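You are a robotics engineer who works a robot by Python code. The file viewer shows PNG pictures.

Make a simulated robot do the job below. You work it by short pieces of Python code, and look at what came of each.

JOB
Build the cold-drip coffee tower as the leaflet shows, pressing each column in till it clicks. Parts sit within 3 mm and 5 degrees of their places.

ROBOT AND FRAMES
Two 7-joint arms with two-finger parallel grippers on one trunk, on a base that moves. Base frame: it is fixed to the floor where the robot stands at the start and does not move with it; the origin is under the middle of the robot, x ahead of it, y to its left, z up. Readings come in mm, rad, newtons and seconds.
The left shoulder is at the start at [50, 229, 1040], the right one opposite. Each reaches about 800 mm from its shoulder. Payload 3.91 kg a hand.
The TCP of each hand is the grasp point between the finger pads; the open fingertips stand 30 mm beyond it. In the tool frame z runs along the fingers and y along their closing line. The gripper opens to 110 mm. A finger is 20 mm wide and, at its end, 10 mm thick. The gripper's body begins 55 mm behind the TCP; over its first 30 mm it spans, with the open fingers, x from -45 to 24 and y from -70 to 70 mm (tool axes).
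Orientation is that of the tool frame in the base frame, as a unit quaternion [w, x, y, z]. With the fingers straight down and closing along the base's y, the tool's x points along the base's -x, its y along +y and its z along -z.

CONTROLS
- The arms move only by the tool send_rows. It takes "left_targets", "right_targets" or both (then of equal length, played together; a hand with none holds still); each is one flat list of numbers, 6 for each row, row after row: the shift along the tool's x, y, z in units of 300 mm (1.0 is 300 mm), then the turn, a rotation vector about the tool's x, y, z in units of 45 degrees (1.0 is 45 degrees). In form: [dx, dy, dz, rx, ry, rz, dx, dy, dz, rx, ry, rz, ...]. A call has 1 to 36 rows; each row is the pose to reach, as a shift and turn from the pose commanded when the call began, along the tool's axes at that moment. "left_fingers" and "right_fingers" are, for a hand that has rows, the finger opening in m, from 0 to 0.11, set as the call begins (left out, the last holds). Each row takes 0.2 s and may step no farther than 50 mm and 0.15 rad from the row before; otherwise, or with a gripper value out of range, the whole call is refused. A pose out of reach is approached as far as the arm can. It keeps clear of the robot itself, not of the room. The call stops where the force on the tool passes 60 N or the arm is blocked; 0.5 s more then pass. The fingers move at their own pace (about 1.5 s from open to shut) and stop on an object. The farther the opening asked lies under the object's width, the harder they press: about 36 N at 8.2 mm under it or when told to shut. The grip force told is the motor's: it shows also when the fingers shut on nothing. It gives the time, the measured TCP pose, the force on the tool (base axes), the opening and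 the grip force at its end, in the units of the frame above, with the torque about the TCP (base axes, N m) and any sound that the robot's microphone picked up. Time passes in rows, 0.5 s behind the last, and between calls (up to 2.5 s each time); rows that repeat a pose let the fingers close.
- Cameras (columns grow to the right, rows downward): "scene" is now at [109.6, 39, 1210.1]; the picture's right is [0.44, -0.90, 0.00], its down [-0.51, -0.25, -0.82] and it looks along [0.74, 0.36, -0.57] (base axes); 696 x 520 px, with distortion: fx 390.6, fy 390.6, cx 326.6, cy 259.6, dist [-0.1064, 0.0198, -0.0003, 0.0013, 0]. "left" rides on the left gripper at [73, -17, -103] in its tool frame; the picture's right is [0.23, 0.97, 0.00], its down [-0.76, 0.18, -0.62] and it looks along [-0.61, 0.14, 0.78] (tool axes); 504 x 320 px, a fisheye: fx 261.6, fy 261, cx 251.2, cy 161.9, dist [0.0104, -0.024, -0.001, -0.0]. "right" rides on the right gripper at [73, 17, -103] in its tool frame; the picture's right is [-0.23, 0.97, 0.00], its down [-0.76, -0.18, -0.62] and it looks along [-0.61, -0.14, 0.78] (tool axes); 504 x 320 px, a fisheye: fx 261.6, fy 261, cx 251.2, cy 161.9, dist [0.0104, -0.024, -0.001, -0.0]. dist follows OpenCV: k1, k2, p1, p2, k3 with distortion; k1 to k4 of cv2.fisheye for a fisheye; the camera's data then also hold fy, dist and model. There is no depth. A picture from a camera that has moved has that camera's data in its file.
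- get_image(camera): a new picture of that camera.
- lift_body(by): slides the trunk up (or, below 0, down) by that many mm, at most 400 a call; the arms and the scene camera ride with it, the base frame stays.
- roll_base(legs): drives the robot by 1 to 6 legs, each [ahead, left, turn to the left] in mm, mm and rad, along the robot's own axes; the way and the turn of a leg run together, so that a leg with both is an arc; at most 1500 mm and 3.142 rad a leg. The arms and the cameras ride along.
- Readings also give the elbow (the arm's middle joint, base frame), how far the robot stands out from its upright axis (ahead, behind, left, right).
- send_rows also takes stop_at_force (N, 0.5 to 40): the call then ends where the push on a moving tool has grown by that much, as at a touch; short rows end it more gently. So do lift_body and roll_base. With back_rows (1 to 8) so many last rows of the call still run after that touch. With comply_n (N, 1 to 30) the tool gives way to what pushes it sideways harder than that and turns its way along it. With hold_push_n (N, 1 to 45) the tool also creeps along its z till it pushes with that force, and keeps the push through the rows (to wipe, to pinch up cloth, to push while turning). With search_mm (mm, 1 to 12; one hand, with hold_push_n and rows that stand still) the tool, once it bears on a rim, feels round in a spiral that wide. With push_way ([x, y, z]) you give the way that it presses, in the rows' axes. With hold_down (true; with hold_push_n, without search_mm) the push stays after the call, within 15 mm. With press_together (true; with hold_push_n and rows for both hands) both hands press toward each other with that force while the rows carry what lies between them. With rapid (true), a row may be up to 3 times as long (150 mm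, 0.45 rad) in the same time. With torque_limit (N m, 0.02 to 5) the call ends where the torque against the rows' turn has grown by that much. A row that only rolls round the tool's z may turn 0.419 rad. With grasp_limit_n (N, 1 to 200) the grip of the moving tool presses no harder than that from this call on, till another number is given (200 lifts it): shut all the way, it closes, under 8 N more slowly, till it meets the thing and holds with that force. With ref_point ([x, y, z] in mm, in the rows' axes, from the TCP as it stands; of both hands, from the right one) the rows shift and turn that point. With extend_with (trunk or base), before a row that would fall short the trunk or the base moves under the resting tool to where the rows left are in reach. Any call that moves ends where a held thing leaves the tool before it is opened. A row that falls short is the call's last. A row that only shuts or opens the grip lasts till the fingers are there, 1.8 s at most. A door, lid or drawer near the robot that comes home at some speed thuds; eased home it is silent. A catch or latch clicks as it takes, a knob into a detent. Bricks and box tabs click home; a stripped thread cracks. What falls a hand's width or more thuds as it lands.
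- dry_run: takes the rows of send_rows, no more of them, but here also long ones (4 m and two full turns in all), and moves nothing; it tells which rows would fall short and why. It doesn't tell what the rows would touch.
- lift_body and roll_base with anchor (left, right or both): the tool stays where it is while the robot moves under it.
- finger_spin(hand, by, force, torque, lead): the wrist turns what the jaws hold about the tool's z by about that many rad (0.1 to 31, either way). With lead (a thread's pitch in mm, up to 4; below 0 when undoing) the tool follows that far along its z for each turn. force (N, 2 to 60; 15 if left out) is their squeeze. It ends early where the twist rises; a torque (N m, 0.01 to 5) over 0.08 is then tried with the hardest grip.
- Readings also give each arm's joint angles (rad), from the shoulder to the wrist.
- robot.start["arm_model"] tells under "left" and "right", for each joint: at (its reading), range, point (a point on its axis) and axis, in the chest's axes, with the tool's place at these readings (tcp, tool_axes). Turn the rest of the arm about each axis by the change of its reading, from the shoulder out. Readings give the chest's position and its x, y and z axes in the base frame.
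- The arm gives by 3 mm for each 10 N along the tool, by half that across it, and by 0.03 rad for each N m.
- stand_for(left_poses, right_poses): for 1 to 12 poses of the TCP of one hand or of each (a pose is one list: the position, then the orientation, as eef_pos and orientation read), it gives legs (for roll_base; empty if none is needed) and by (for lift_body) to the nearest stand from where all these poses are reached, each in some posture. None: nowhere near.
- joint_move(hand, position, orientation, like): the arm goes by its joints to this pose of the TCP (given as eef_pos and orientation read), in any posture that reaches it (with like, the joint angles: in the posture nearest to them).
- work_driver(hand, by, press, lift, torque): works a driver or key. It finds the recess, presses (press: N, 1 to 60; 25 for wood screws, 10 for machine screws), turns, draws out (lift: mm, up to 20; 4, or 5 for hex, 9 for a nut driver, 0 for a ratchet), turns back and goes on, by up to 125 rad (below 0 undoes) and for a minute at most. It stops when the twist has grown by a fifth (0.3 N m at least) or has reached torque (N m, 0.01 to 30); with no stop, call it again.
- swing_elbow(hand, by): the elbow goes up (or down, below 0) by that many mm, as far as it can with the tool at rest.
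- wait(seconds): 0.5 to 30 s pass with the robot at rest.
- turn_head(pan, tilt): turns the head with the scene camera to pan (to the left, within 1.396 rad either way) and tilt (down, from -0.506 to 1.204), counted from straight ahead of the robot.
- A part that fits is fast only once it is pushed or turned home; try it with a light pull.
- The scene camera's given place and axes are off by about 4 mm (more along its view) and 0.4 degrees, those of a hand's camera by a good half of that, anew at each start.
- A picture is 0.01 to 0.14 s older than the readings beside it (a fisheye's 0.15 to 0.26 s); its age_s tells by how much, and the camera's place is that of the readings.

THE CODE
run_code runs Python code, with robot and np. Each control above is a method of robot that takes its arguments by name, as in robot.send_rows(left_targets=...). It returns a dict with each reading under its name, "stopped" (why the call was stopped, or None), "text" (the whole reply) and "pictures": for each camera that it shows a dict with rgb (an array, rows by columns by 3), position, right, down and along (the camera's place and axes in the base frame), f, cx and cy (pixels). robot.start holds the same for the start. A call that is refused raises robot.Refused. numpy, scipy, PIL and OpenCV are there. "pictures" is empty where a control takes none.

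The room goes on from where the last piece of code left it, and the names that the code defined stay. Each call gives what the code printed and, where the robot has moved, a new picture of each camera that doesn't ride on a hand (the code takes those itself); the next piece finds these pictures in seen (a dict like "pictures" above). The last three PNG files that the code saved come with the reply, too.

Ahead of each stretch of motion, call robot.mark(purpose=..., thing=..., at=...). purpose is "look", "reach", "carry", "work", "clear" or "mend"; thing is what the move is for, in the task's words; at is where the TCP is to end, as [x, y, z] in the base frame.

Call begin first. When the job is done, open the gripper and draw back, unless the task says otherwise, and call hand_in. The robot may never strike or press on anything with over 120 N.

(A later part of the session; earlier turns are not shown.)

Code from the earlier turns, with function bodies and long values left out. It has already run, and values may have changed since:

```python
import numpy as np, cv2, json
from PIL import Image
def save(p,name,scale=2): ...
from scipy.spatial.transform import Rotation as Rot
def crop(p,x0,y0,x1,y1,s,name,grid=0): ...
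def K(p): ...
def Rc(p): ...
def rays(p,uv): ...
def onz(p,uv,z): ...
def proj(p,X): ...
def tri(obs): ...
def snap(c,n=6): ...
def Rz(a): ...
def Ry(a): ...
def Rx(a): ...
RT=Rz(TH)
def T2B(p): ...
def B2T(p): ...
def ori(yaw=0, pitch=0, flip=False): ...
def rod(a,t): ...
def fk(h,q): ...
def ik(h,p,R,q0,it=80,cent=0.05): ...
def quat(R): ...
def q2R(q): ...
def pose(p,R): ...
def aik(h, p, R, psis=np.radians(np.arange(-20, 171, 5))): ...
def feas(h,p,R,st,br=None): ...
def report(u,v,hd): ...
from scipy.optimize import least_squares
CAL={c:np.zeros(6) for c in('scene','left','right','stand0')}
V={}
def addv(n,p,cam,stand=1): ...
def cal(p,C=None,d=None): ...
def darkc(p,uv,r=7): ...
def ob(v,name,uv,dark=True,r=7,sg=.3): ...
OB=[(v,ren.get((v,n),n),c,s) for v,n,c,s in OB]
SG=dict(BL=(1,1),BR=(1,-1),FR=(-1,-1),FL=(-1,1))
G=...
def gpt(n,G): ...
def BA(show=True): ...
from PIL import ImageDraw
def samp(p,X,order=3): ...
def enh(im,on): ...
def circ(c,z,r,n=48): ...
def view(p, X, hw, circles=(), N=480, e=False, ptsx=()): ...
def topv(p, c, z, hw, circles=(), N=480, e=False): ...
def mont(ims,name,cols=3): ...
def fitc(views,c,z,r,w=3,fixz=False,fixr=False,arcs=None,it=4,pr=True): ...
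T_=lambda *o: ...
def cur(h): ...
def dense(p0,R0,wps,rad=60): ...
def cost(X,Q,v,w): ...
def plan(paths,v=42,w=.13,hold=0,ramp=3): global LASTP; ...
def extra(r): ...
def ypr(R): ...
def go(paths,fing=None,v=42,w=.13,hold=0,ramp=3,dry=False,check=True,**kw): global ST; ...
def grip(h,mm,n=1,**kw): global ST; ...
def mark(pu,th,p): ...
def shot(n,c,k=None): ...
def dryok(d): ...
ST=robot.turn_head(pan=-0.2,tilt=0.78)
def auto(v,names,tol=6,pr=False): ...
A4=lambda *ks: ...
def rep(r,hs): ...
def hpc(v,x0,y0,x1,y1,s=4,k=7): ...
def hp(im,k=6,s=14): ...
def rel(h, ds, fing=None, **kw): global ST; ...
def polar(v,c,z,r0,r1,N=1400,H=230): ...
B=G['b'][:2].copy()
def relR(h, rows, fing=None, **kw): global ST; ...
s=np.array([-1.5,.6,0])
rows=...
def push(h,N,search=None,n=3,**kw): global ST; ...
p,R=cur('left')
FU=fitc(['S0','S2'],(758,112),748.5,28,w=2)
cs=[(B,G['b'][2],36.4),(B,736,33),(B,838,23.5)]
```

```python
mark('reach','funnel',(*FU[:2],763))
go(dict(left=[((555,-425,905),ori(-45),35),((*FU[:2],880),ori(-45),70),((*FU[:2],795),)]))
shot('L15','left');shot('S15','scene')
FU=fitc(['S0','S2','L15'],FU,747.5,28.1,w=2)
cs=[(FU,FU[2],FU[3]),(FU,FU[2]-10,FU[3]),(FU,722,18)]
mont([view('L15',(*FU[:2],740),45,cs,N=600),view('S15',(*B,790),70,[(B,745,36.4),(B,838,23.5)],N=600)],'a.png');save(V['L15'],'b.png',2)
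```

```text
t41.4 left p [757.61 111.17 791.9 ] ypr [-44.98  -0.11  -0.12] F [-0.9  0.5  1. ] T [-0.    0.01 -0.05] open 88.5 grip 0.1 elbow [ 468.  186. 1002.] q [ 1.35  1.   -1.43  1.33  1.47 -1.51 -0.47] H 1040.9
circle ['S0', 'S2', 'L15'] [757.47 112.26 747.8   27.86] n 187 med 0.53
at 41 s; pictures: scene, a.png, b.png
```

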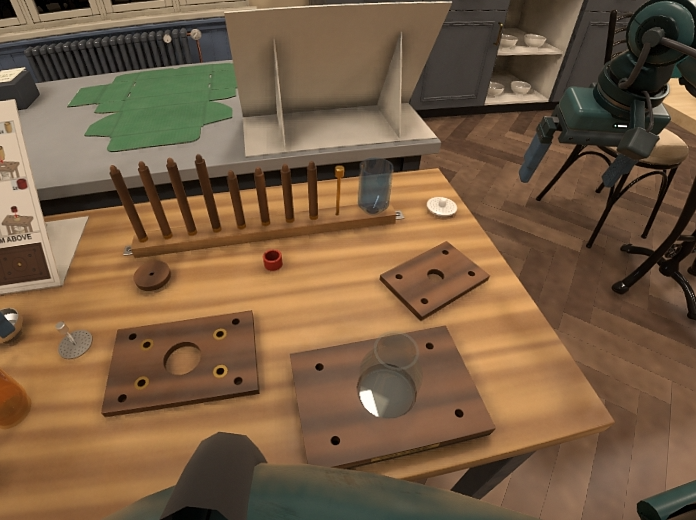

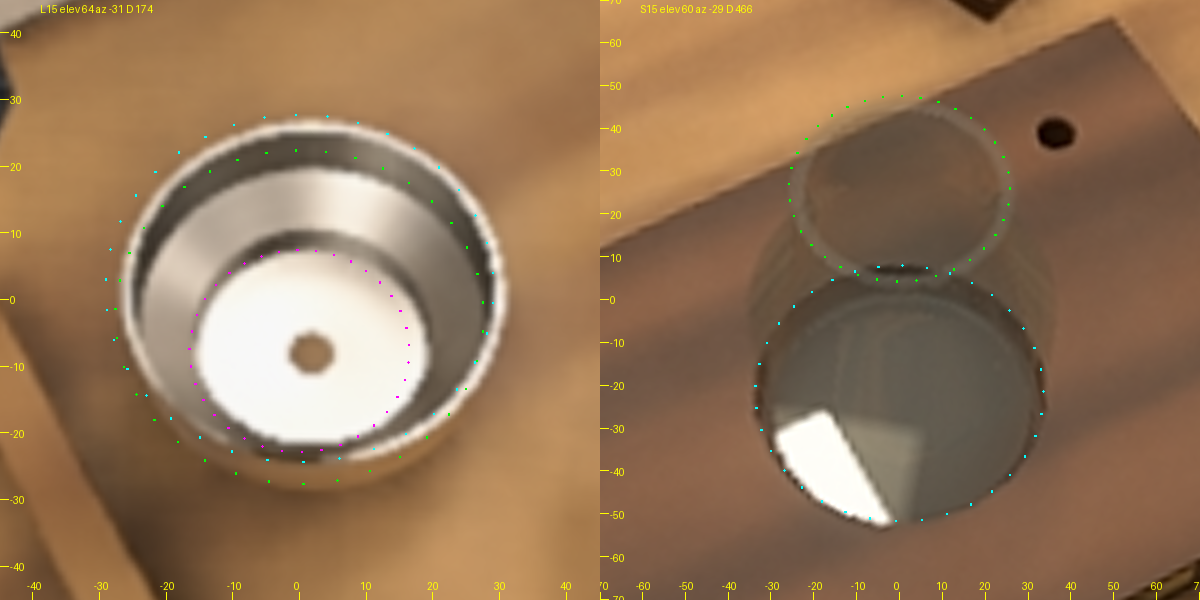

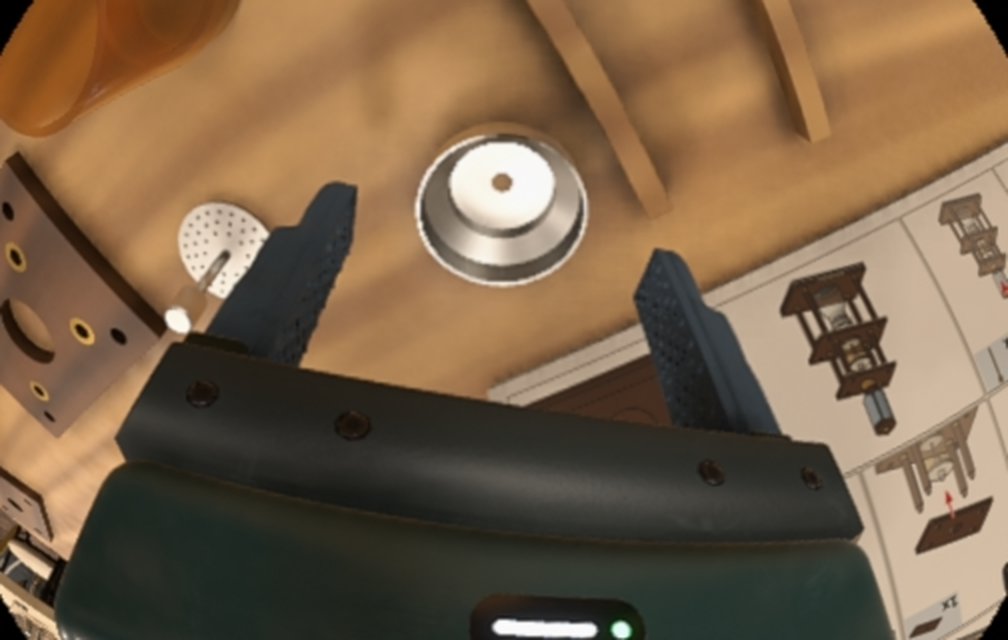

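```python
def meas(h): return B2T(ST[h+'_eef_pos']),RT.T@q2R(ST[h+'_orientation'])
KF={}
def kreset(h,sp=.8,so=.004):
    p,R=meas(h);KF[h]=[p,R,np.diag([sp**2]*3+[so**2]*3)]
def skew(a): return np.array([[0,-a[2],a[1]],[a[2],0,-a[0]],[-a[1],a[0],0]])
def kupd(h,row=None,stopped=None):
    p,R,Pm=KF[h];pm,Rm=meas(h)
    if stopped:
        if 'now the measured one' in stopped: return kreset(h,.5,.0025)
        if row is not None and np.abs(row[3:]).max()>.01: return kreset(h)
        Pm=Pm.copy();Pm[:3,:]=0;Pm[:,:3]=0;Pm[:3,:3]=np.eye(3)*.8**2;KF[h]=[pm,R,Pm];return
    d=R@np.array(row[:3])*300;p=p+d;R=R@Rot.from_rotvec(np.array(row[3:])*np.pi/4).as_matrix()
    F=np.eye(6);F[:3,3:]=-skew(d);Pm=F@Pm@F.T+np.diag([.1**2]*3+[.0003**2]*3)
    f=np.linalg.norm(ST[h+'_force']);sp=.9+.3*max(0,f-3)
    Kk=Pm@np.linalg.inv(Pm+np.diag([sp**2]*3+[.004**2]*3));e=Kk@np.r_[pm-p,Rot.from_matrix(Rm@R.T).as_rotvec()]
    KF[h]=[p+e[:3],Rot.from_rotvec(e[3:]).as_matrix()@R,(np.eye(6)-Kk)@Pm]
def cur(h): return KF[h][0].copy(),KF[h][1].copy()
for h in('left','right'):kreset(h)
def rep(r,hs):
    for h in hs:
        p,R=meas(h);print(f"t{r['clock']} {h} p {p.round(1)} ypr {ypr(R).round(1)} cmd {cur(h)[0].round(1)} F {B2T(r[h+'_force']).round(1)} T {B2T(r[h+'_torque'])} open {r[h+'_opening']} grip {r[h+'_finger_force']} elb {B2T(r[h+'_elbow']).round()} q {np.array(r[h+'_joint angles'])} H {r['chest position'][2]}")
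    if r['stopped'] or extra(r):print('   !',extra(r) or r['stopped'])
def send(a,**kw):
    global ST
    r=robot.send_rows(**a,**kw);ST=r;hs=[h for h in('left','right') if h+'_targets' in a]
    for h in hs:
        if 'hold_push_n' in kw or 'comply_n' in kw or 'ref_point' in kw: kreset(h)
        elif np.abs(a[h+'_targets'][-6:]).max()>0 or r['stopped']: kupd(h,a[h+'_targets'][-6:],r['stopped'])
    rep(r,hs);return r
def go(paths,fing=None,v=42,w=.13,hold=0,ramp=3,dry=False,check=True,**kw):
    a=plan(paths,v,w,hold,ramp);n=len(list(a.values())[0])//6
    if dry or check:
        d=robot.dry_run(**a)
        if dry: print(n,'rows:',d['text']);return d
        if not dryok(d): raise RuntimeError('dry: '+d['text'])
    for h,f in (fing or {}).items():a[h+'_fingers']=f/1000
    return send(a,**kw)
def grip(h,mm,n=1,**kw): return send({h+'_targets':[0.]*6*n,h+'_fingers':mm/1000},**kw)
def rel(h,ds,fing=None,**kw):
    p,R=cur(h);a={h+'_targets':[float(x) for x in np.c_[np.array(ds,float)@R/300,np.zeros((len(ds),3))].ravel()]}
    if fing is not None:a[h+'_fingers']=fing/1000
    return send(a,**kw)
def push(h,N,search=None,n=3,**kw):
    p,R=cur(h)
    if search:kw['search_mm']=search
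    return send({h+'_targets':[0.]*6*n},hold_push_n=N,push_way=[float(x) for x in np.array([0,0,-1.])@R],**kw)
auto('L15','mBL nBL nBR nFL',pr=True);auto('S15',A4('b','m','n','t')+['lidh']);BA(False);print(V['L15']['d'],CAL['left'],G['b'])
FU=fitc(['L15'],(756,110.5),747.5,27.5,w=1.5,fixz=True)
go(dict(left=[((*FU[:2],785),ori(-45),4),((*FU[:2],762.5),)]),fing=dict(left=72),v=15,ramp=2)
grip('left',0,grasp_limit_n=20)
shot('L16','left');p,R=meas('left')
x=fitc(['L16'],p,747.5,27.5,w=1.5,fixz=True)
mont([view('L16',(*FU[:2],740),45,[(p,747.5,27.5),(p,723,3.5)],N=600)],'a.png')
```

```text
L15 mBL [ 0.17 -2.74]
L15 nBL [ 0.28 -2.47]
L15 nBR [ 0.17 -2.37]
L15 nFL [ 0.98 -1.8 ]
[ 0.04  0.94 -0.27 -1.05 -0.36 -1.09] [ 1.39  0.72 -2.18 -5.09 -0.71 -2.09] [ 557.66 -425.49  744.2     0.01]
circle ['L15'] [757.07 111.7  747.5   26.55] n 68 med 0.27
t42.5 left p [759.5 112.  763.9] ypr [-45.1   0.4   0.1] cmd [758.2 111.8 763.1] F [-0.1 -0.1 -0.1] T [ 0.    0.   -0.01] open 72.3 grip 0.0 elb [468. 182. 994.] q [ 1.3   0.99 -1.43  1.31  1.45 -1.44 -0.48] H 1040.9
t43.8 left p [759.6 112.1 763.7] ypr [-45.1   0.4   0.1] cmd [758.2 111.8 763.1] F [-0.6 -0.6 -0.6] T [ 0.01  0.02 -0.02] open 55.3 grip 17.7 elb [468. 182. 994.] q [ 1.3   0.99 -1.43  1.31  1.45 -1.44 -0.48] H 1040.9
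circle ['L16'] [761.15 113.7  747.5   27.05] n 71 med 0.24
at 44 s; pictures: scene, a.png
```

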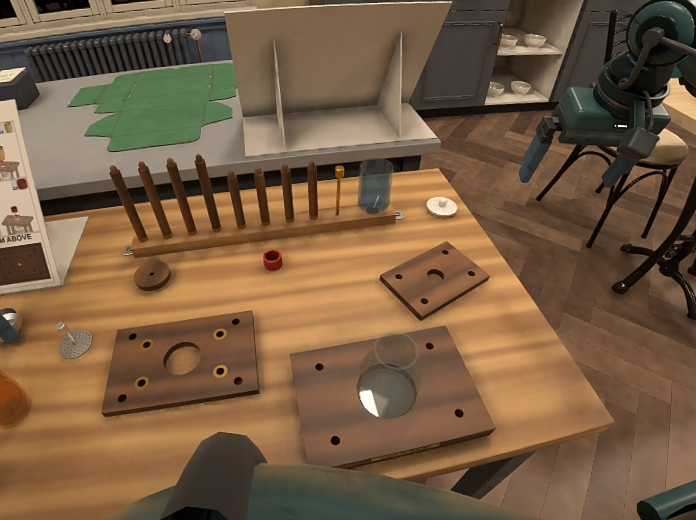

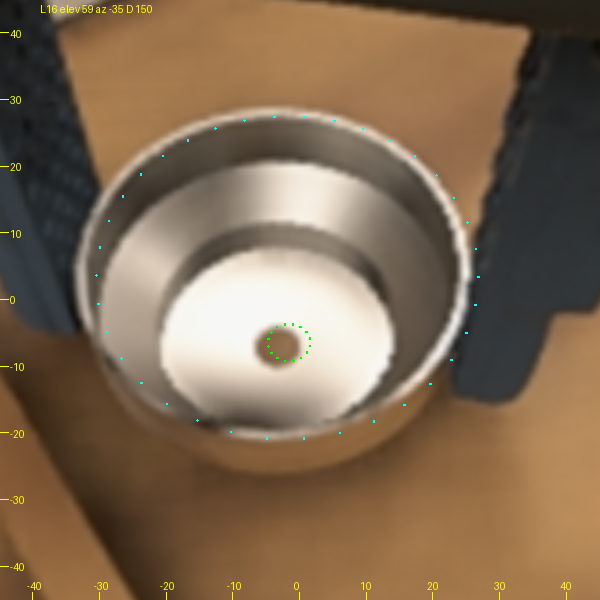

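```python
def cr(v,x0,y0,x1,y1,s,grid=10,gam=1,pts=()):
    a=255*(V[v]['f32'][y0:y1,x0:x1]/255)**gam
    im=Image.fromarray(np.clip(cv2.resize(a,None,fx=s,fy=s,interpolation=cv2.INTER_CUBIC),0,255).astype(np.uint8));d=ImageDraw.Draw(im)
    for x in range((x0//grid+1)*grid,x1,grid):
        X=(x-x0+0.5)*s; d.line([(X,0),(X,8)],fill=(0,255,255)); d.text((X+2,8),str(x),fill=(0,255,255))
    for y in range((y0//grid+1)*grid,y1,grid):
        Y=(y-y0+0.5)*s; d.line([(0,Y),(8,Y)],fill=(0,255,255)); d.text((10,Y-5),str(y),fill=(0,255,255))
    for u in pts:
        X=(u[0]-x0+.5)*s;Y=(u[1]-y0+.5)*s;d.ellipse([X-1.2,Y-1.2,X+1.2,Y+1.2],fill=(255,0,0))
    return im
MNT={}
for h,v in(('left','L16'),('right','R3')):
    if h=='right':shot('R16','right');v='R16'
    p,R=meas(h);MNT[h]=(R.T@(V[v]['p0']-p),R.T@V[v]['R0']);print(h,MNT[h][0],MNT[h][1].T.round(4).tolist())
def tcam(h,c=None):
    p=dict(V['L2' if h=='left' else 'R2']);p['p0'],p['R0']=MNT[h];return cal(p,{h:CAL[h] if c is None else c},np.zeros(6))
def fpts(op,s): return [(x,s*op/2,z) for x in(-10,10) for z in range(-40,31,10)]+[(x,s*op/2,30) for x in(-5,0,5)]
ims=[]
for h,v,bx in(('left','L2',[(85,80,175,180),(320,120,410,220)]),('right','R2',[(85,125,175,225),(330,85,420,185)])):
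    for b,s in zip(bx,(-1,1)):ims.append(cr(v,*b,8,gam=.55,pts=proj(tcam(h,np.zeros(6)),fpts(110.2,s))))
mont(ims,'a.png',2)
```

```text
left [  75.19  -16.75 -104.04] [[0.2265, 0.974, -0.0004], [-0.7638, 0.1774, -0.6206], [-0.6044, 0.1409, 0.7841]]
right [  73.85   16.77 -103.04] [[-0.2274, 0.9738, 0.0006], [-0.7608, -0.1772, -0.6243], [-0.6078, -0.1424, 0.7812]]
at 44 s; pictures: a.png
```

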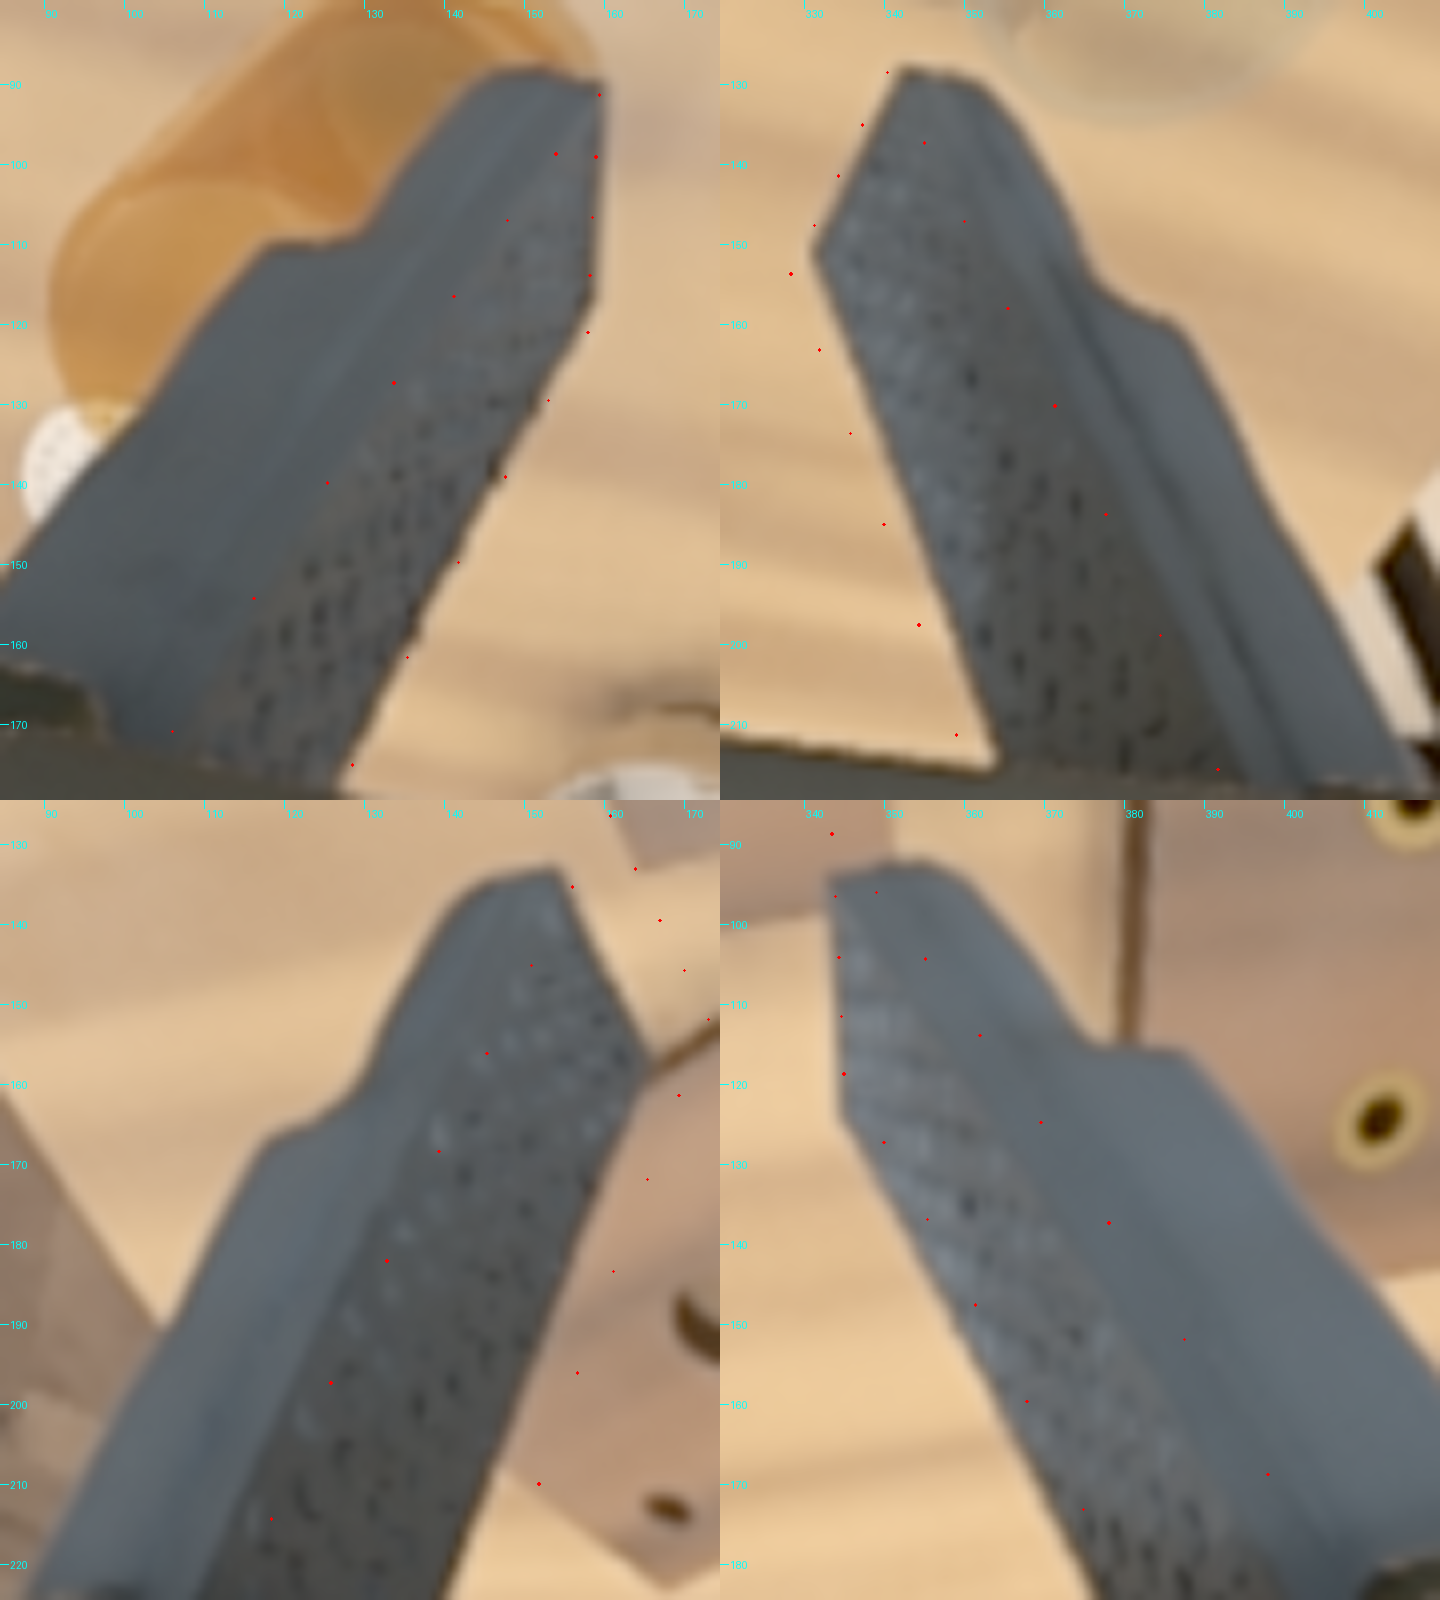

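```python
def orth(M):
    u,_,vt=np.linalg.svd(M);return u@vt
MNT=dict(left=(np.array([73.,-17,-103]),orth(np.array([[.2265,.974,0],[-.762,.1772,-.623],[-.6068,.1411,.7823]]).T)),right=(np.array([73.,17,-103]),orth(np.array([[-.2265,.974,0],[-.762,-.1772,-.623],[-.6068,-.1411,.7823]]).T)))
FO=dict(left=[(160.25,89.75),(158.75,117.6),(342.25,127.5),(330.9,151),(126.75,177.6),(354.1,214.75)]+[tuple(darkc(V['L2'],u,12)) for u in[(101,196.5),(176,212.5),(355.5,236),(405.5,239)]],
        right=[(154,132.75),(165.75,158),(342.75,94),(344.4,123.5),(140.4,223.25),(375.75,183.25)]+[tuple(darkc(V['R2'],u,12)) for u in[(85,253),(135,252.5),(325.5,232.5),(407,214.5)]])
print(np.array(FO['left'][6:]),np.array(FO['right'][6:]))
FO['left'][6:]=[(101,196.5),(176,212.5),(355.3,236),(405.3,239)];FO['right'][6:]=[(85,253),(134.7,252.7),(325.7,232.5),(407,214.3)]
G['fg']=np.array([10,30,55.1,-20,-20,-20,-20,24,55,30,-62.])
def fres(g,c):
    w,zt,o,z1,z2,z3,z4,xs,y1,y2,zs=g['fg'];r=[np.array([(w-10)/.5,(zt-30)/.3,(o-55.1)/.3])]
    for h,za,zb in(('left',z1,z2),('right',z3,z4)):
        X=[(w,-o,zt),(-w,-o,zt),(w,o,zt),(-w,o,zt),(-w,-o,za),(-w,o,zb),(xs,-y1,zs),(xs,-y2,zs),(xs,y2,zs),(xs,y1,zs)]
        r.append((proj(tcam(h,c[h]),X)-FO[h]).ravel()/.4)
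    return np.concatenate(r)
DS=dict(scene=[.6,.6,.6,1.5,1.5,1.5],left=[1,1,1,2.5,2.5,2.5],right=[1,1,1,2.5,2.5,2.5])
def BA(show=True):
    for n in set(o[1] for o in OB):
        if n not in G and n[-2:] not in SG: G[n]=tri([(V[o[0]],o[2]) for o in OB if o[1]==n])[0]
    vs=sorted(set(o[0] for o in OB));gk=list(G);ck=list(CAL)
    x0=np.concatenate([G[k] for k in gk]+[CAL[k] for k in ck]+[V[v]['d'] for v in vs])
    SGM=dict(scene=[3,3,5,6,6,6],left=[2,2,3,4,4,4],right=[2,2,3,4,4,4],stand0=[2,2,.7,1,1,3])
    by={v:[o for o in OB if o[0]==v] for v in vs}
    def un(x):
        i=0;g={};c={};d={}
        for k in gk:g[k]=x[i:i+len(G[k])];i+=len(G[k])
        for k in ck:c[k]=x[i:i+6];i+=6
        for v in vs:d[v]=x[i:i+6];i+=6
        return g,c,d
    def f(x):
        g,c,d=un(x);r=[];Pn={n:gpt(n,g) for n in set(o[1] for o in OB)}
        for v in vs:
            p=cal(dict(V[v]),c,d[v]);o=by[v]
            r.append(((proj(p,[Pn[k[1]] for k in o])-[k[2] for k in o])/np.array([k[3] for k in o])[:,None]).ravel())
            r.append(d[v]/DS[p['cam']])
        for k in ck:r.append(c[k]/SGM[k])
        r.append(fres(g,c))
        return np.concatenate(r)
    ng=len(x0)-6*len(vs);idx=np.r_[0,np.cumsum([2*len(by[v])+6 for v in vs])]
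    def jac(x):
        f0=f(x);J=np.zeros((len(f0),len(x)))
        for i in range(ng):
            y=x.copy();y[i]+=1e-5;J[:,i]=(f(y)-f0)/1e-5
        for k in range(6):
            y=x.copy();y[ng+k::6]+=1e-5;df=(f(y)-f0)/1e-5
            for j in range(len(vs)):J[idx[j]:idx[j+1],ng+6*j+k]=df[idx[j]:idx[j+1]]
        return J
    s=least_squares(f,x0,jac,loss='soft_l1',f_scale=2,x_scale='jac');g,c,d=un(s.x)
    sd=un(np.sqrt(np.diag(np.linalg.pinv(s.jac.T@s.jac))))
    G.update(g);CAL.update(c)
    for v in vs:V[v]['d']=d[v]
    for v in V:cal(V[v])
    if show:
        for k in gk:print(k,np.round(G[k],4).tolist(),sd[0][k])
        for k in ck:print(k,CAL[k],sd[1][k])
        for v in vs:
            e=proj(V[v],[gpt(k[1],G) for k in by[v]])-[k[2] for k in by[v]]
            if show==2 or abs(e).max()>.8:print(v,'rms %.2f max %.2f'%(np.sqrt((e**2).mean()),abs(e).max()),by[v][abs(e).max(1).argmax()][1],V[v]['d'])
BA(2);print(fres(G,CAL))
def tcpv(v):
    p=V[v];t=tcam(p['cam']);R=Rc(p)@Rc(t).T;return p['position']-R@t['position'],R
p,R=tcpv('L16');x=fitc(['L16'],p,747.5,27.5,w=1.5,fixz=True);print(p,R.T@(x[:3]-p))
```

```text
[[101.69 195.52]
 [174.03 211.35]
 [354.37 235.64]
 [404.33 238.42]] [[ 85.61 251.34]
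 [135.77 251.01]
 [324.48 231.51]
 [406.58 213.74]]
b [556.1116, -426.0808, 742.853, 0.0055] [0.51 0.43 0.93 0.  ]
m [659.7593, -169.8614, 729.7843, -0.007] [0.6  0.45 0.94 0.  ]
t [735.7062, -565.4419, 729.9781, 0.3782] [0.93 0.69 1.22 0.  ]
sp [48.018, 75.1263, 29.9688, 52.0506] [0.09 0.13 0.08 0.1 ]
ra [495.6839, 229.3727, 728.6818] [0.94 0.95 1.79]
scr2 [643.3004, 245.0942, 722.6478] [2.17 0.97 2.87]
lidh [828.8549, -110.3558, 732.3468] [1.4  0.71 1.42]
rb [495.3967, 159.3699, 729.555] [0.87 0.81 1.59]
scr1 [642.9583, 141.7494, 721.9838] [1.25 0.81 1.66]
tc [459.7244, -707.4055, 711.7067] [1.17 2.75 2.7 ]
tl [469.044, 494.1337, 717.1879] [1.44 7.59 5.96]
fg [9.4431, 29.8954, 55.3466, -23.7676, -23.9431, -23.534, -21.0888, 23.2122, 44.9911, 24.6889, -63.3104] [0.1  0.3  0.29 0.5  0.5  0.51 0.49 0.39 0.38 0.21 0.62]
scene [ 4.79  2.41  3.45 -4.16 -1.66  8.74] [0.69 0.85 0.84 1.47 1.22 1.06]
left [-0.33 -0.87 -1.37 -4.53  0.13 -0.69] [0.19 0.32 0.82 1.67 1.24 0.88]
right [ 1.88 -3.85  4.23  2.69  1.5  -2.66] [0.23 0.33 0.79 1.94 1.59 1.11]
stand0 [-0.42  0.35  0.11 -0.31 -0.09 -0.38] [0.81 1.04 0.58 0.89 0.85 1.36]
L0 rms 0.27 max 0.47 ra [ 0.49  0.16  0.13 -0.52  1.21 -0.  ]
L10 rms 0.13 max 0.23 nBR [ 0.33  0.1   0.79 -0.17 -0.97 -1.08]
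L11 rms 0.14 max 0.33 mBR [ 0.38 -0.61  0.16  0.21  0.77 -0.25]
L12 rms 0.14 max 0.26 mFR [ 1.03  0.01 -0.46  0.3   0.83  0.88]
L13 rms 0.14 max 0.27 mFR [-0.87  0.81 -0.23 -0.55 -0.23 -0.71]
L14 rms 0.38 max 0.72 bFR [-0.61 -1.9  -2.15  0.63 -4.36  4.44]
L15 rms 0.22 max 0.41 nFL [ 0.3   1.47 -1.19 -2.11 -1.07 -1.8 ]
L2 rms 0.21 max 0.53 rb [-0.52 -0.65 -0.    1.7  -0.53  0.02]
L3 rms 0.17 max 0.18 scr1 [ 0.02 -0.04  0.07 -0.02  0.1   0.29]
L6 rms 0.17 max 0.44 bBR [ 0.64  0.25  1.98 -0.17  0.62 -0.  ]
L7 rms 0.13 max 0.24 mBR [-0.64  0.11 -0.06  0.14 -0.42 -0.9 ]
L8 rms 0.12 max 0.22 mBR [ 0.76 -0.39  0.03  0.3   0.9  -0.28]
L9 rms 0.11 max 0.24 mBR [-0.1   0.37  0.39 -0.6  -0.32 -0.73]
R2 rms 0.16 max 0.64 tc [ 0.12  0.27 -0.22 -1.03 -0.85 -1.24]
R3 rms 0.02 max 0.03 tBR [-0.3  -0.13  0.06  0.15 -0.51 -0.41]
S0 rms 0.19 max 0.61 scr1 [-0.04  0.09 -0.15 -0.34  0.2  -0.23]
S1 rms 0.07 max 0.14 mFL [ 0.15 -0.11 -0.03  0.5   0.68  0.22]
S15 rms 0.08 max 0.17 tBL [ 0.09 -0.07 -0.05 -0.04  0.01 -0.17]
S2 rms 0.14 max 0.47 ra [-0.08  0.17  0.1  -0.16 -0.68  0.59]
S3 rms 0.03 max 0.05 tBL [-0.12  0.11  0.07 -0.22 -0.53  0.48]
S5 rms 0.07 max 0.21 mBL [ 0.13 -0.06 -0.   -0.01  0.07 -0.21]
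S6 rms 0.09 max 0.21 mFL [ 0.04 -0.04  0.11  0.03  0.14 -0.22]
[-1.11 -0.35  0.82  0.19 -0.19  0.27  0.68  0.87 -0.23  0.24  0.52 -0.36 -0.17  0.49 -0.16 -0.1   0.05 -0.17 -0.07 -0.25  0.1  -0.52 -0.29 -0.3   0.01  0.83
 -2.13  0.33  0.59 -0.54 -0.15  1.38  0.4   0.02 -0.01 -0.61  0.19 -0.09  0.36 -0.16 -0.48 -0.07  0.18]
circle ['L16'] [758.79 113.34 747.5   26.62] n 71 med 0.23
[757.94 114.01 764.49] [-0.99  0.09 17.  ]
at 44 s; pictures: none, as the robot has not moved
```

```python
OB=[o for o in OB if not(o[0]=='L14' and o[1]=='bFR')];BA(False);B=G['b'][:2].copy();print(G['b'])
mark('carry','funnel',(*B,872))
p,R=cur('left')
go(dict(left=[((*p[:2],870),ori(-45),70),((*B,925),ori(-45),35),((*B,888),)]))
shot('L17','left');shot('S17','scene')
def lm(v,name,names=None,s=3):
    H,W=V[v]['rgb'].shape[:2];names=names or A4('b','m','n');cr(v,0,0,W,H,s,50,pts=proj(V[v],[gpt(n,G) for n in names])).save(name)
lm('L17','a.png')
```

```text
[ 555.96 -426.09  742.99    0.  ]
t48.3 left p [ 555.8 -424.1  886.9] ypr [-45.1  -0.1  -0.1] cmd [ 555.5 -425.4  887.4] F [-0.1 -0.3 -1.3] T [-0.02  0.   -0.01] open 55.3 grip 16.9 elb [ 593. -125. 1044.] q [ 1.58 -0.15 -1.45  1.62  1.58 -1.69  0.98] H 1038.1
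at 48 s; pictures: scene, a.png
```

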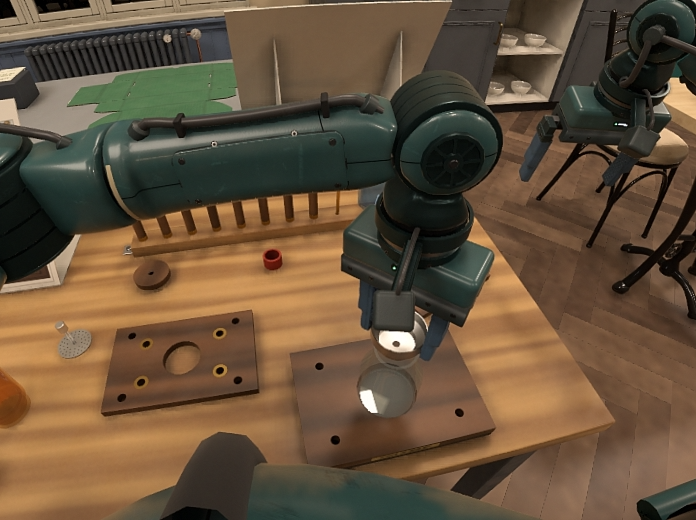

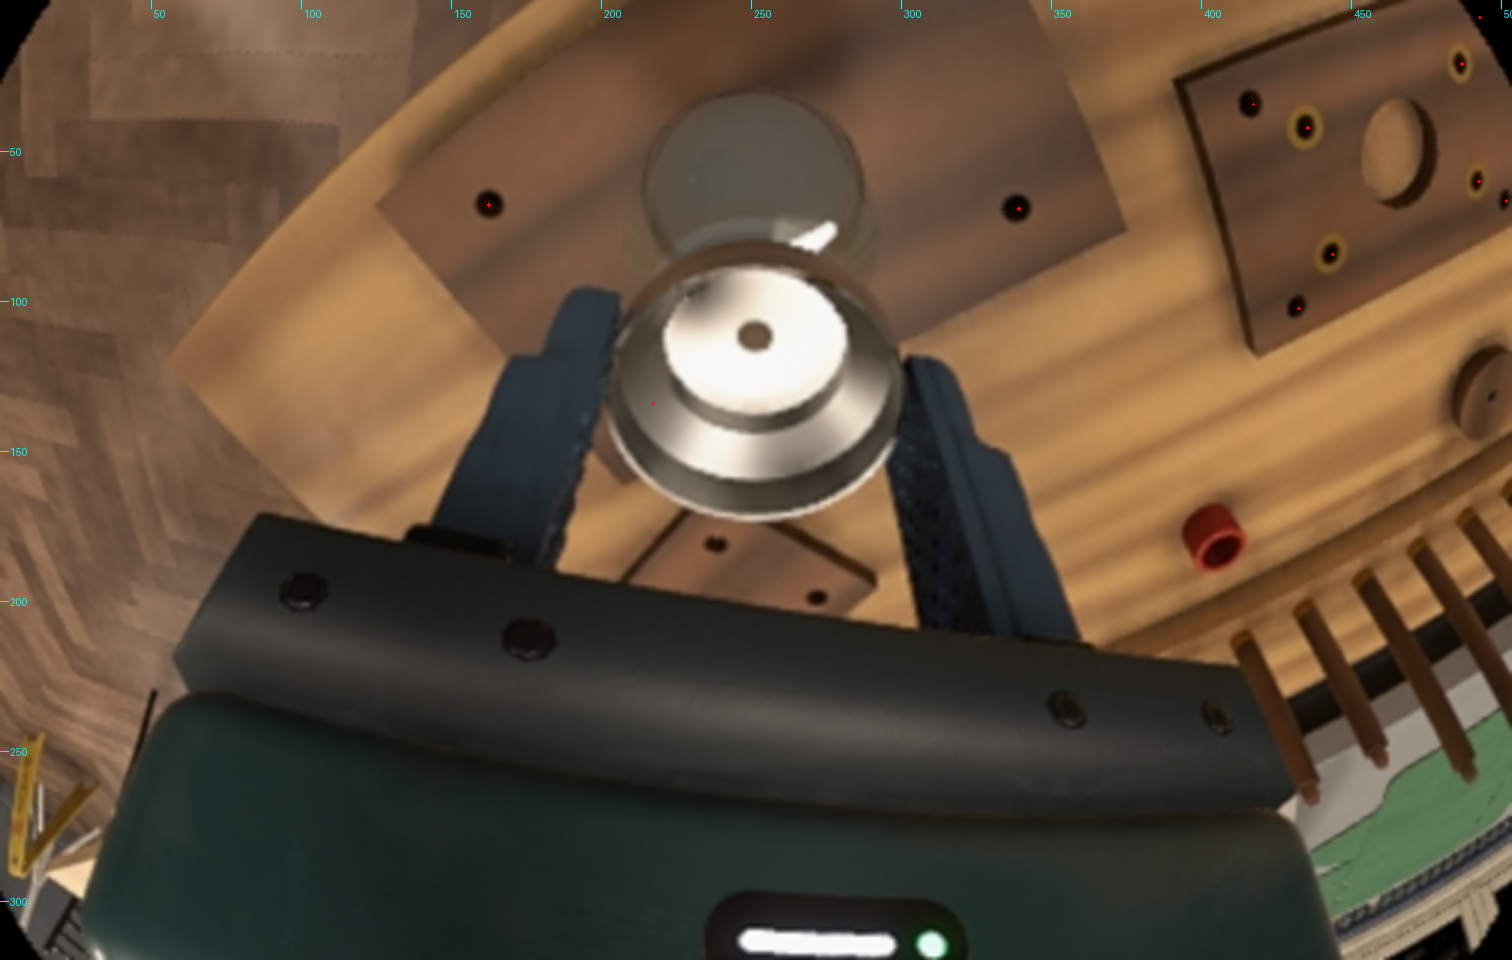

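```python
auto('L17','bFR bBL mFR mBR nFR nBR nFL nBL tFL tBL lidh');auto('S17','bBL bFL bFR lidh'.split()+A4('m','n'));BA(False);B=G['b'][:2].copy();print(G['b'],V['L17']['d'])
p,R=tcpv('L17');print(p,ypr(R))
hl=darkc(V['L17'],(251,111.5),11);hs=darkc(V['S17'],(396,344),8);print(hl,hs)
print(tri([(V['L17'],hl),(V['S17'],hs)]))
for z in(p[2]-43,p[2]-41):print(onz(V['L17'],hl,z),onz(V['S17'],hs,z))
print(tri([(V['L15'],darkc(V['L15'],(250.5,90.5),10)),(V['L16'],hl)]),onz(V['L15'],(250.5,90.5),721),onz(V['L16'],hl,721))
for z in(834,836,838):fitc(['S15'],B,z,23.5,w=1.5,fixz=True)
fitc(['L17'],p,p[2]-19,27.5,w=1.5,fixz=True)
```

```text
[ 555.93 -426.1   742.97    0.  ] [ 0.36  0.58 -1.06 -0.43  0.25 -0.31]
[ 554.93 -424.04  889.13] [-44.96  -0.03  -0.03]
[251.19 111.54] [395.78 343.49]
(array([ 555.89, -425.06,  844.57]), [array([ 0.1, -0. ]), array([ 0., -0.])])
[[ 555.19 -424.66  846.13]] [[ 554.98 -424.52  846.13]]
[[ 554.3  -424.1   848.13]] [[ 553.79 -423.87  848.13]]
(array([752.9 , 114.57, 731.86]), [array([ 2.8, -0.2]), array([-3.2,  0.2])]) [[755.69 110.43 721.  ]] [[758.67 113.17 721.  ]]
circle ['S15'] [ 556.12 -426.81  834.     24.02] n 72 med 0.2
circle ['S15'] [ 555.04 -426.2   836.     23.9 ] n 72 med 0.2
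circle ['S15'] [ 555.46 -425.79  838.     22.28] n 68 med 0.48
circle ['L17'] [ 556.38 -425.39  870.13   27.23] n 68 med 0.23
at 48 s; pictures: none, as the robot has not moved
```

```python
def down(h,dxy,zs,F,**kw): return rel(h,[(dxy[0],dxy[1],-z) for z in zs],stop_at_force=F,**kw)
down('left',(.3,-1.4),[2,5,7]+list(np.arange(9,24,1.6)),4)
shot('L18','left');auto('L18','bFR bBL mFR mBR nFR nBR nFL nBL tFL lidh');BA(False)
p,R=tcpv('L18');print(p,ypr(R));fitc(['L18'],p,p[2]-19,27.5,w=1.5,fixz=True);print(darkc(V['L18'],(251,111.5),11))
lm('L18','a.png',s=2)
```

```text
t51.2 left p [ 555.4 -426.   869.9] ypr [-45.1  -0.1  -0. ] cmd [ 555.4 -426.   869.9] F [-0.3  1.1 -0.4] T [0.03 0.01 0.  ] open 55.3 grip 17.5 elb [ 594. -129. 1032.] q [ 1.55 -0.15 -1.49  1.62  1.55 -1.66  0.98] H 1038.1
   ! ["stopped in row 12 (left hand): the force on the tool changed by as much as was asked; the commanded pose now lies on the row's line, as far along as the tool got"]
[ 554.51 -426.42  870.36] [-45.01  -0.09   0.  ]
circle ['L18'] [ 555.87 -427.53  851.36   27.47] n 70 med 0.25
[251.21 111.64]
at 51 s; pictures: scene, a.png
```

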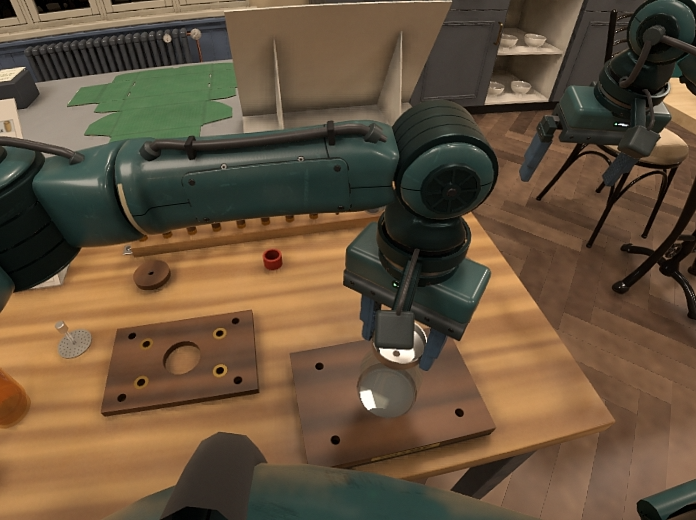

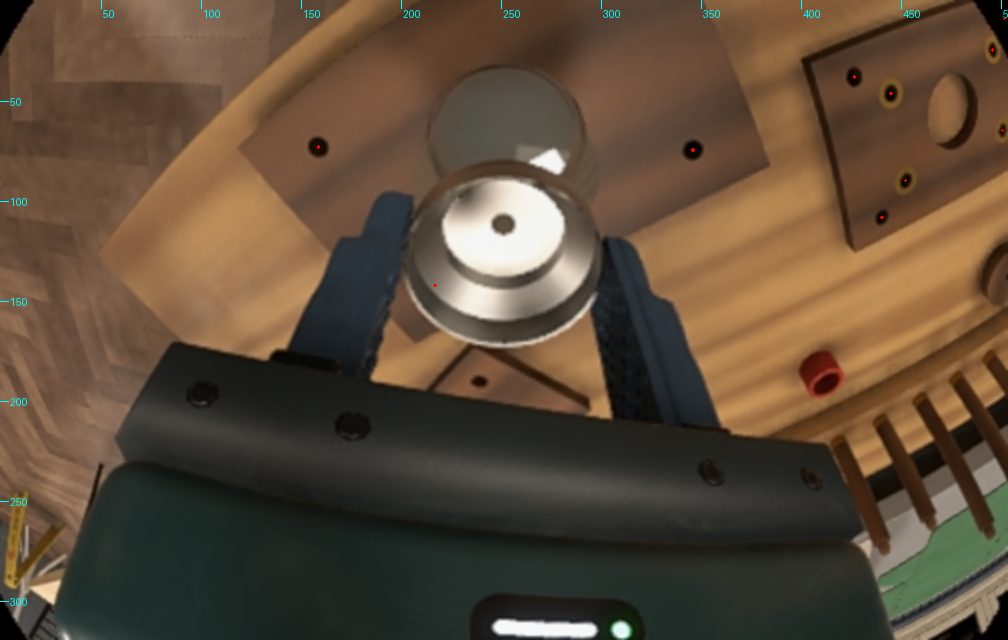

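```python
tips=dict(S0=[(273.7,169),(294,167),(314,165.3),(334,163.7),(352.7,176.7),(371,175.3),(389.3,174),(407,172.5)],
S2=[(426,169),(451.5,176),(478.7,184),(507.5,192),(529.5,221),(559,230.5),(590,240),(621,249.5)],
S5=[(112.5,166),(141,162),(169.5,158.5),(198.5,155),(231,172),(258,169),(285,165.5),(311.5,163)])
COL=[]
for i in range(8):
    X,e=tri([(V[v],tips[v][i]) for v in tips]);COL.append(X);print(i,X,e)
def colc(c,zt,zs,r=8): return [(c,zt,3),(c,zs,r),(c,740,r)]
mont([view(v,(*COL[i][:2],810),85,colc(COL[i],COL[i][2],COL[i][2]-12),N=500) for i in(0,4) for v in('S0','S2','S5')],'a.png')
mont([cr('L17',390,150,504,280,6),cr('L6',390,190,504,320,6)],'b.png')
```

```text
0 [913.65 -88.31 886.98] [array([0. , 0.1]), array([ 0.4, -0.4]), array([-0.2,  0.4])]
1 [ 912.48 -132.23  887.81] [array([-0.1,  0.1]), array([ 0.8, -0.3]), array([-0.5,  0.4])]
2 [ 911.49 -176.22  887.95] [array([-0. ,  0.2]), array([ 0.8, -0.4]), array([-0.5,  0.4])]
3 [ 911.11 -220.71  888.11] [array([-0.1,  0.1]), array([ 0.9, -0.1]), array([-0.6,  0.3])]
4 [ 909.6  -264.6   852.75] [array([0.2, 0.6]), array([ 0.7, -0.5]), array([-0.7, -0.1])]
5 [ 910.27 -308.28  851.92] [array([0.3, 0.6]), array([ 0.5, -0.6]), array([-0.6, -0.2])]
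6 [ 911.93 -352.84  851.17] [array([0.2, 0.4]), array([ 0.4, -0.4]), array([-0.4, -0. ])]
7 [ 911.67 -396.32  851.26] [array([0.1, 0.4]), array([0.6, 0.1]), array([-0.6, -0.5])]
at 51 s; pictures: a.png, b.png
```

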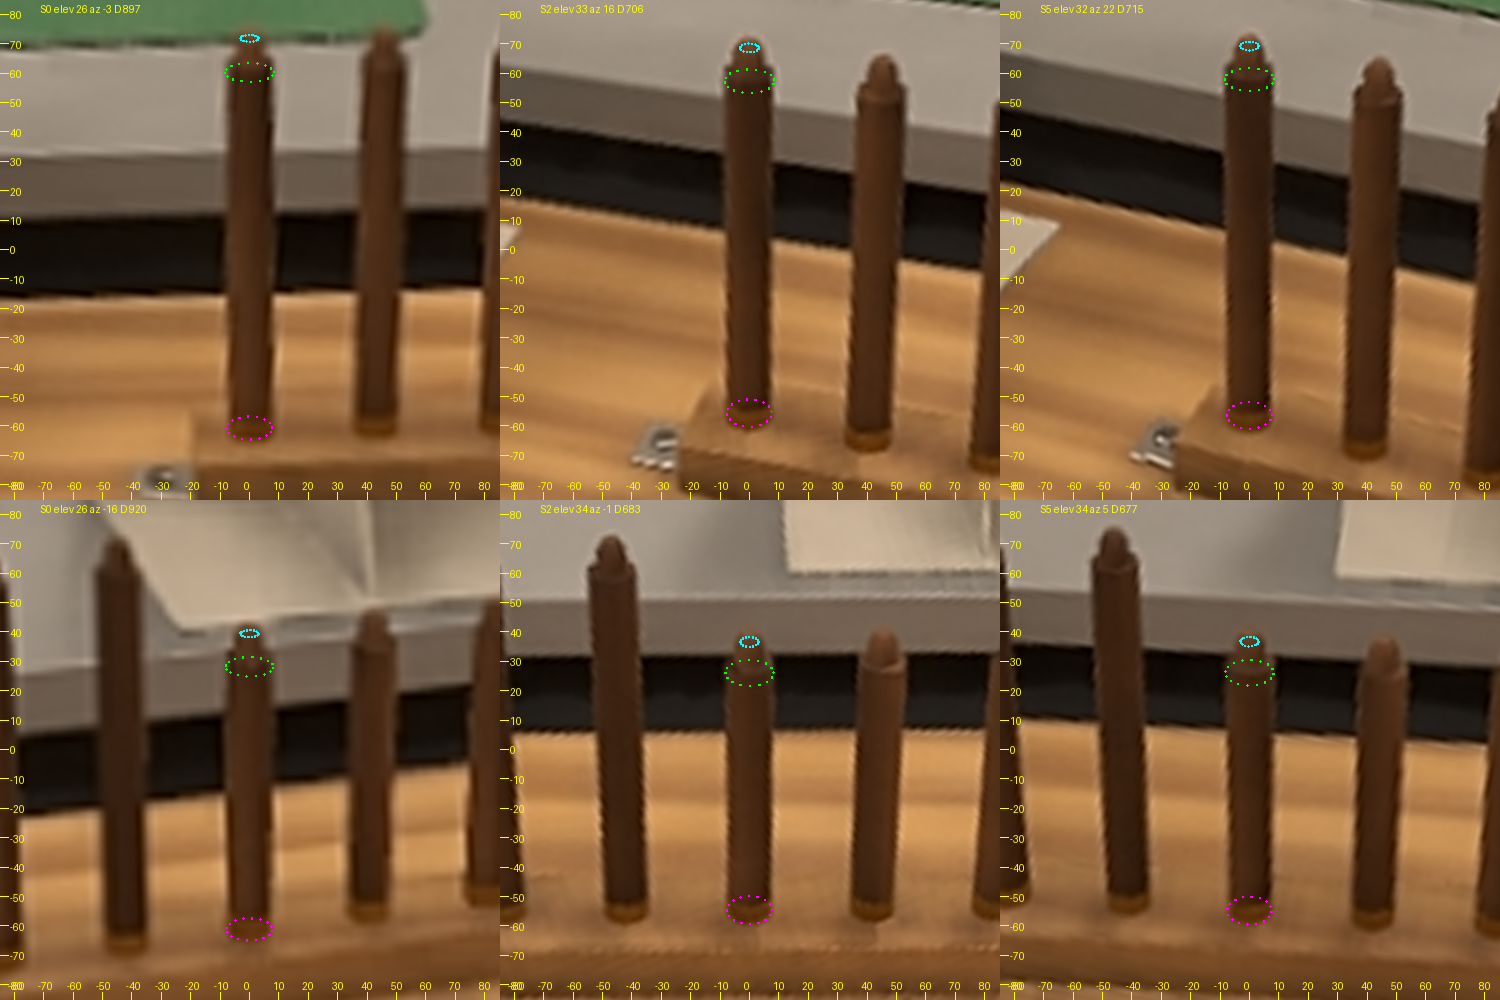

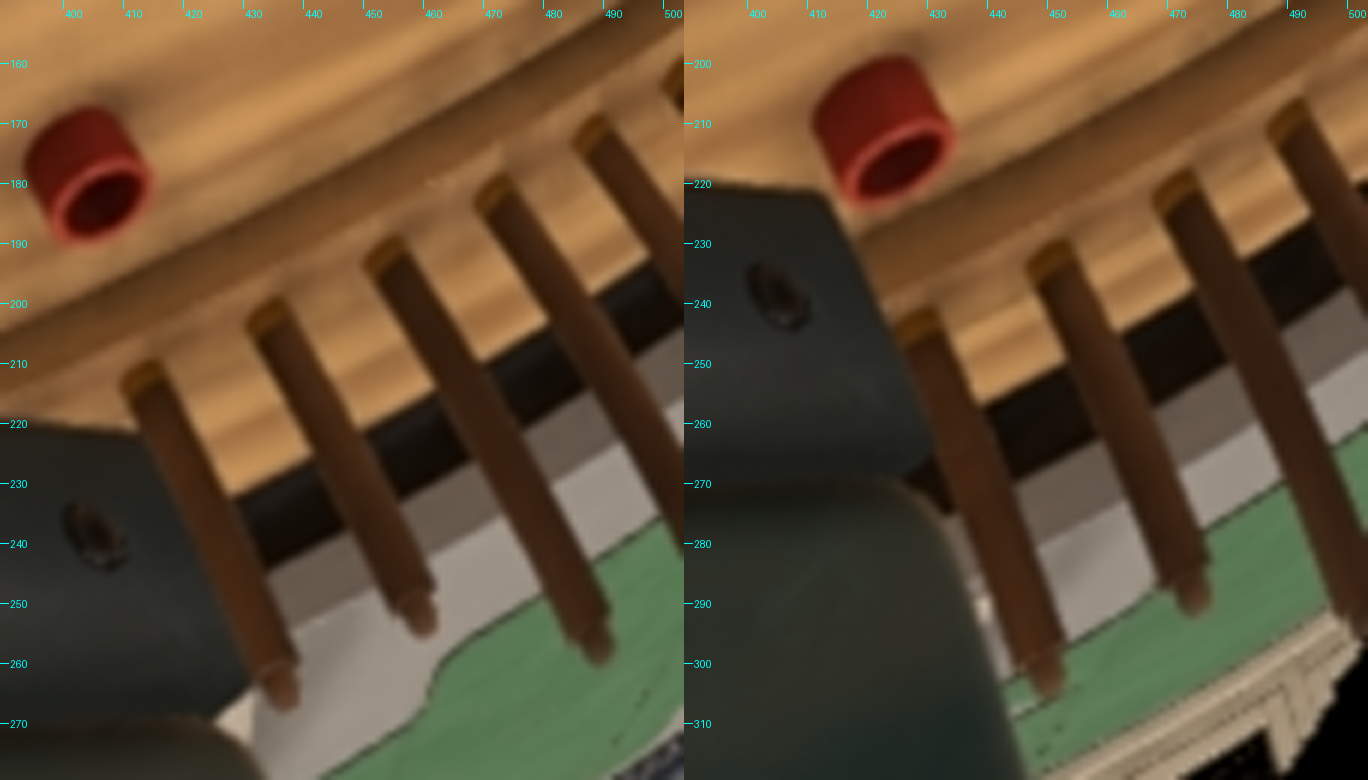

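```python
COL=[np.array([912,-88.3-44*i]) for i in range(8)]
OC=ori(-50,20)
p,R=cur('left')
mark('clear','funnel',(*p[:2],920))
grip('left',66)
mark('reach','first long column',(*COL[0],850))
go(dict(left=[((*p[:2],935),ori(-45),35),((850,-130,945),OC,60),((*COL[0],930),OC)]))
shot('L19','left');shot('S19','scene')
c=COL[0]
mont([view('L19',(*c,830),75,[(c,889,3),(c,878,8),(c,738,8),(COL[1],889,3),(COL[1],878,8),(COL[1],738,8)],N=700),view('S19',(*B,830),50,[(B,851,28),(B,827,3.5)],N=700)],'a.png');lm('L19','b.png',['lidh']+A4('m','n','t'))
```

```text
t51.7 left p [ 554.9 -427.4  869.8] ypr [-45.1  -0.1  -0. ] cmd [ 555.4 -426.   869.9] F [-0.3 -0.1 -0.7] T [-0.01  0.01 -0.02] open 66.5 grip 0.0 elb [ 593. -131. 1032.] q [ 1.55 -0.16 -1.49  1.62  1.55 -1.66  0.98] H 1038.1
t55.4 left p [910.6 -87.7 930. ] ypr [-50.   19.9  -0.1] cmd [911.3 -87.9 930. ] F [0.9 0.2 0.1] T [-0.02 -0.04 -0.02] open 66.5 grip 0.0 elb [ 583.   35. 1049.] q [ 1.57  0.38 -1.24  0.73  1.51 -1.49 -0.55] H 1044.2
at 55 s; pictures: scene, a.png, b.png
```

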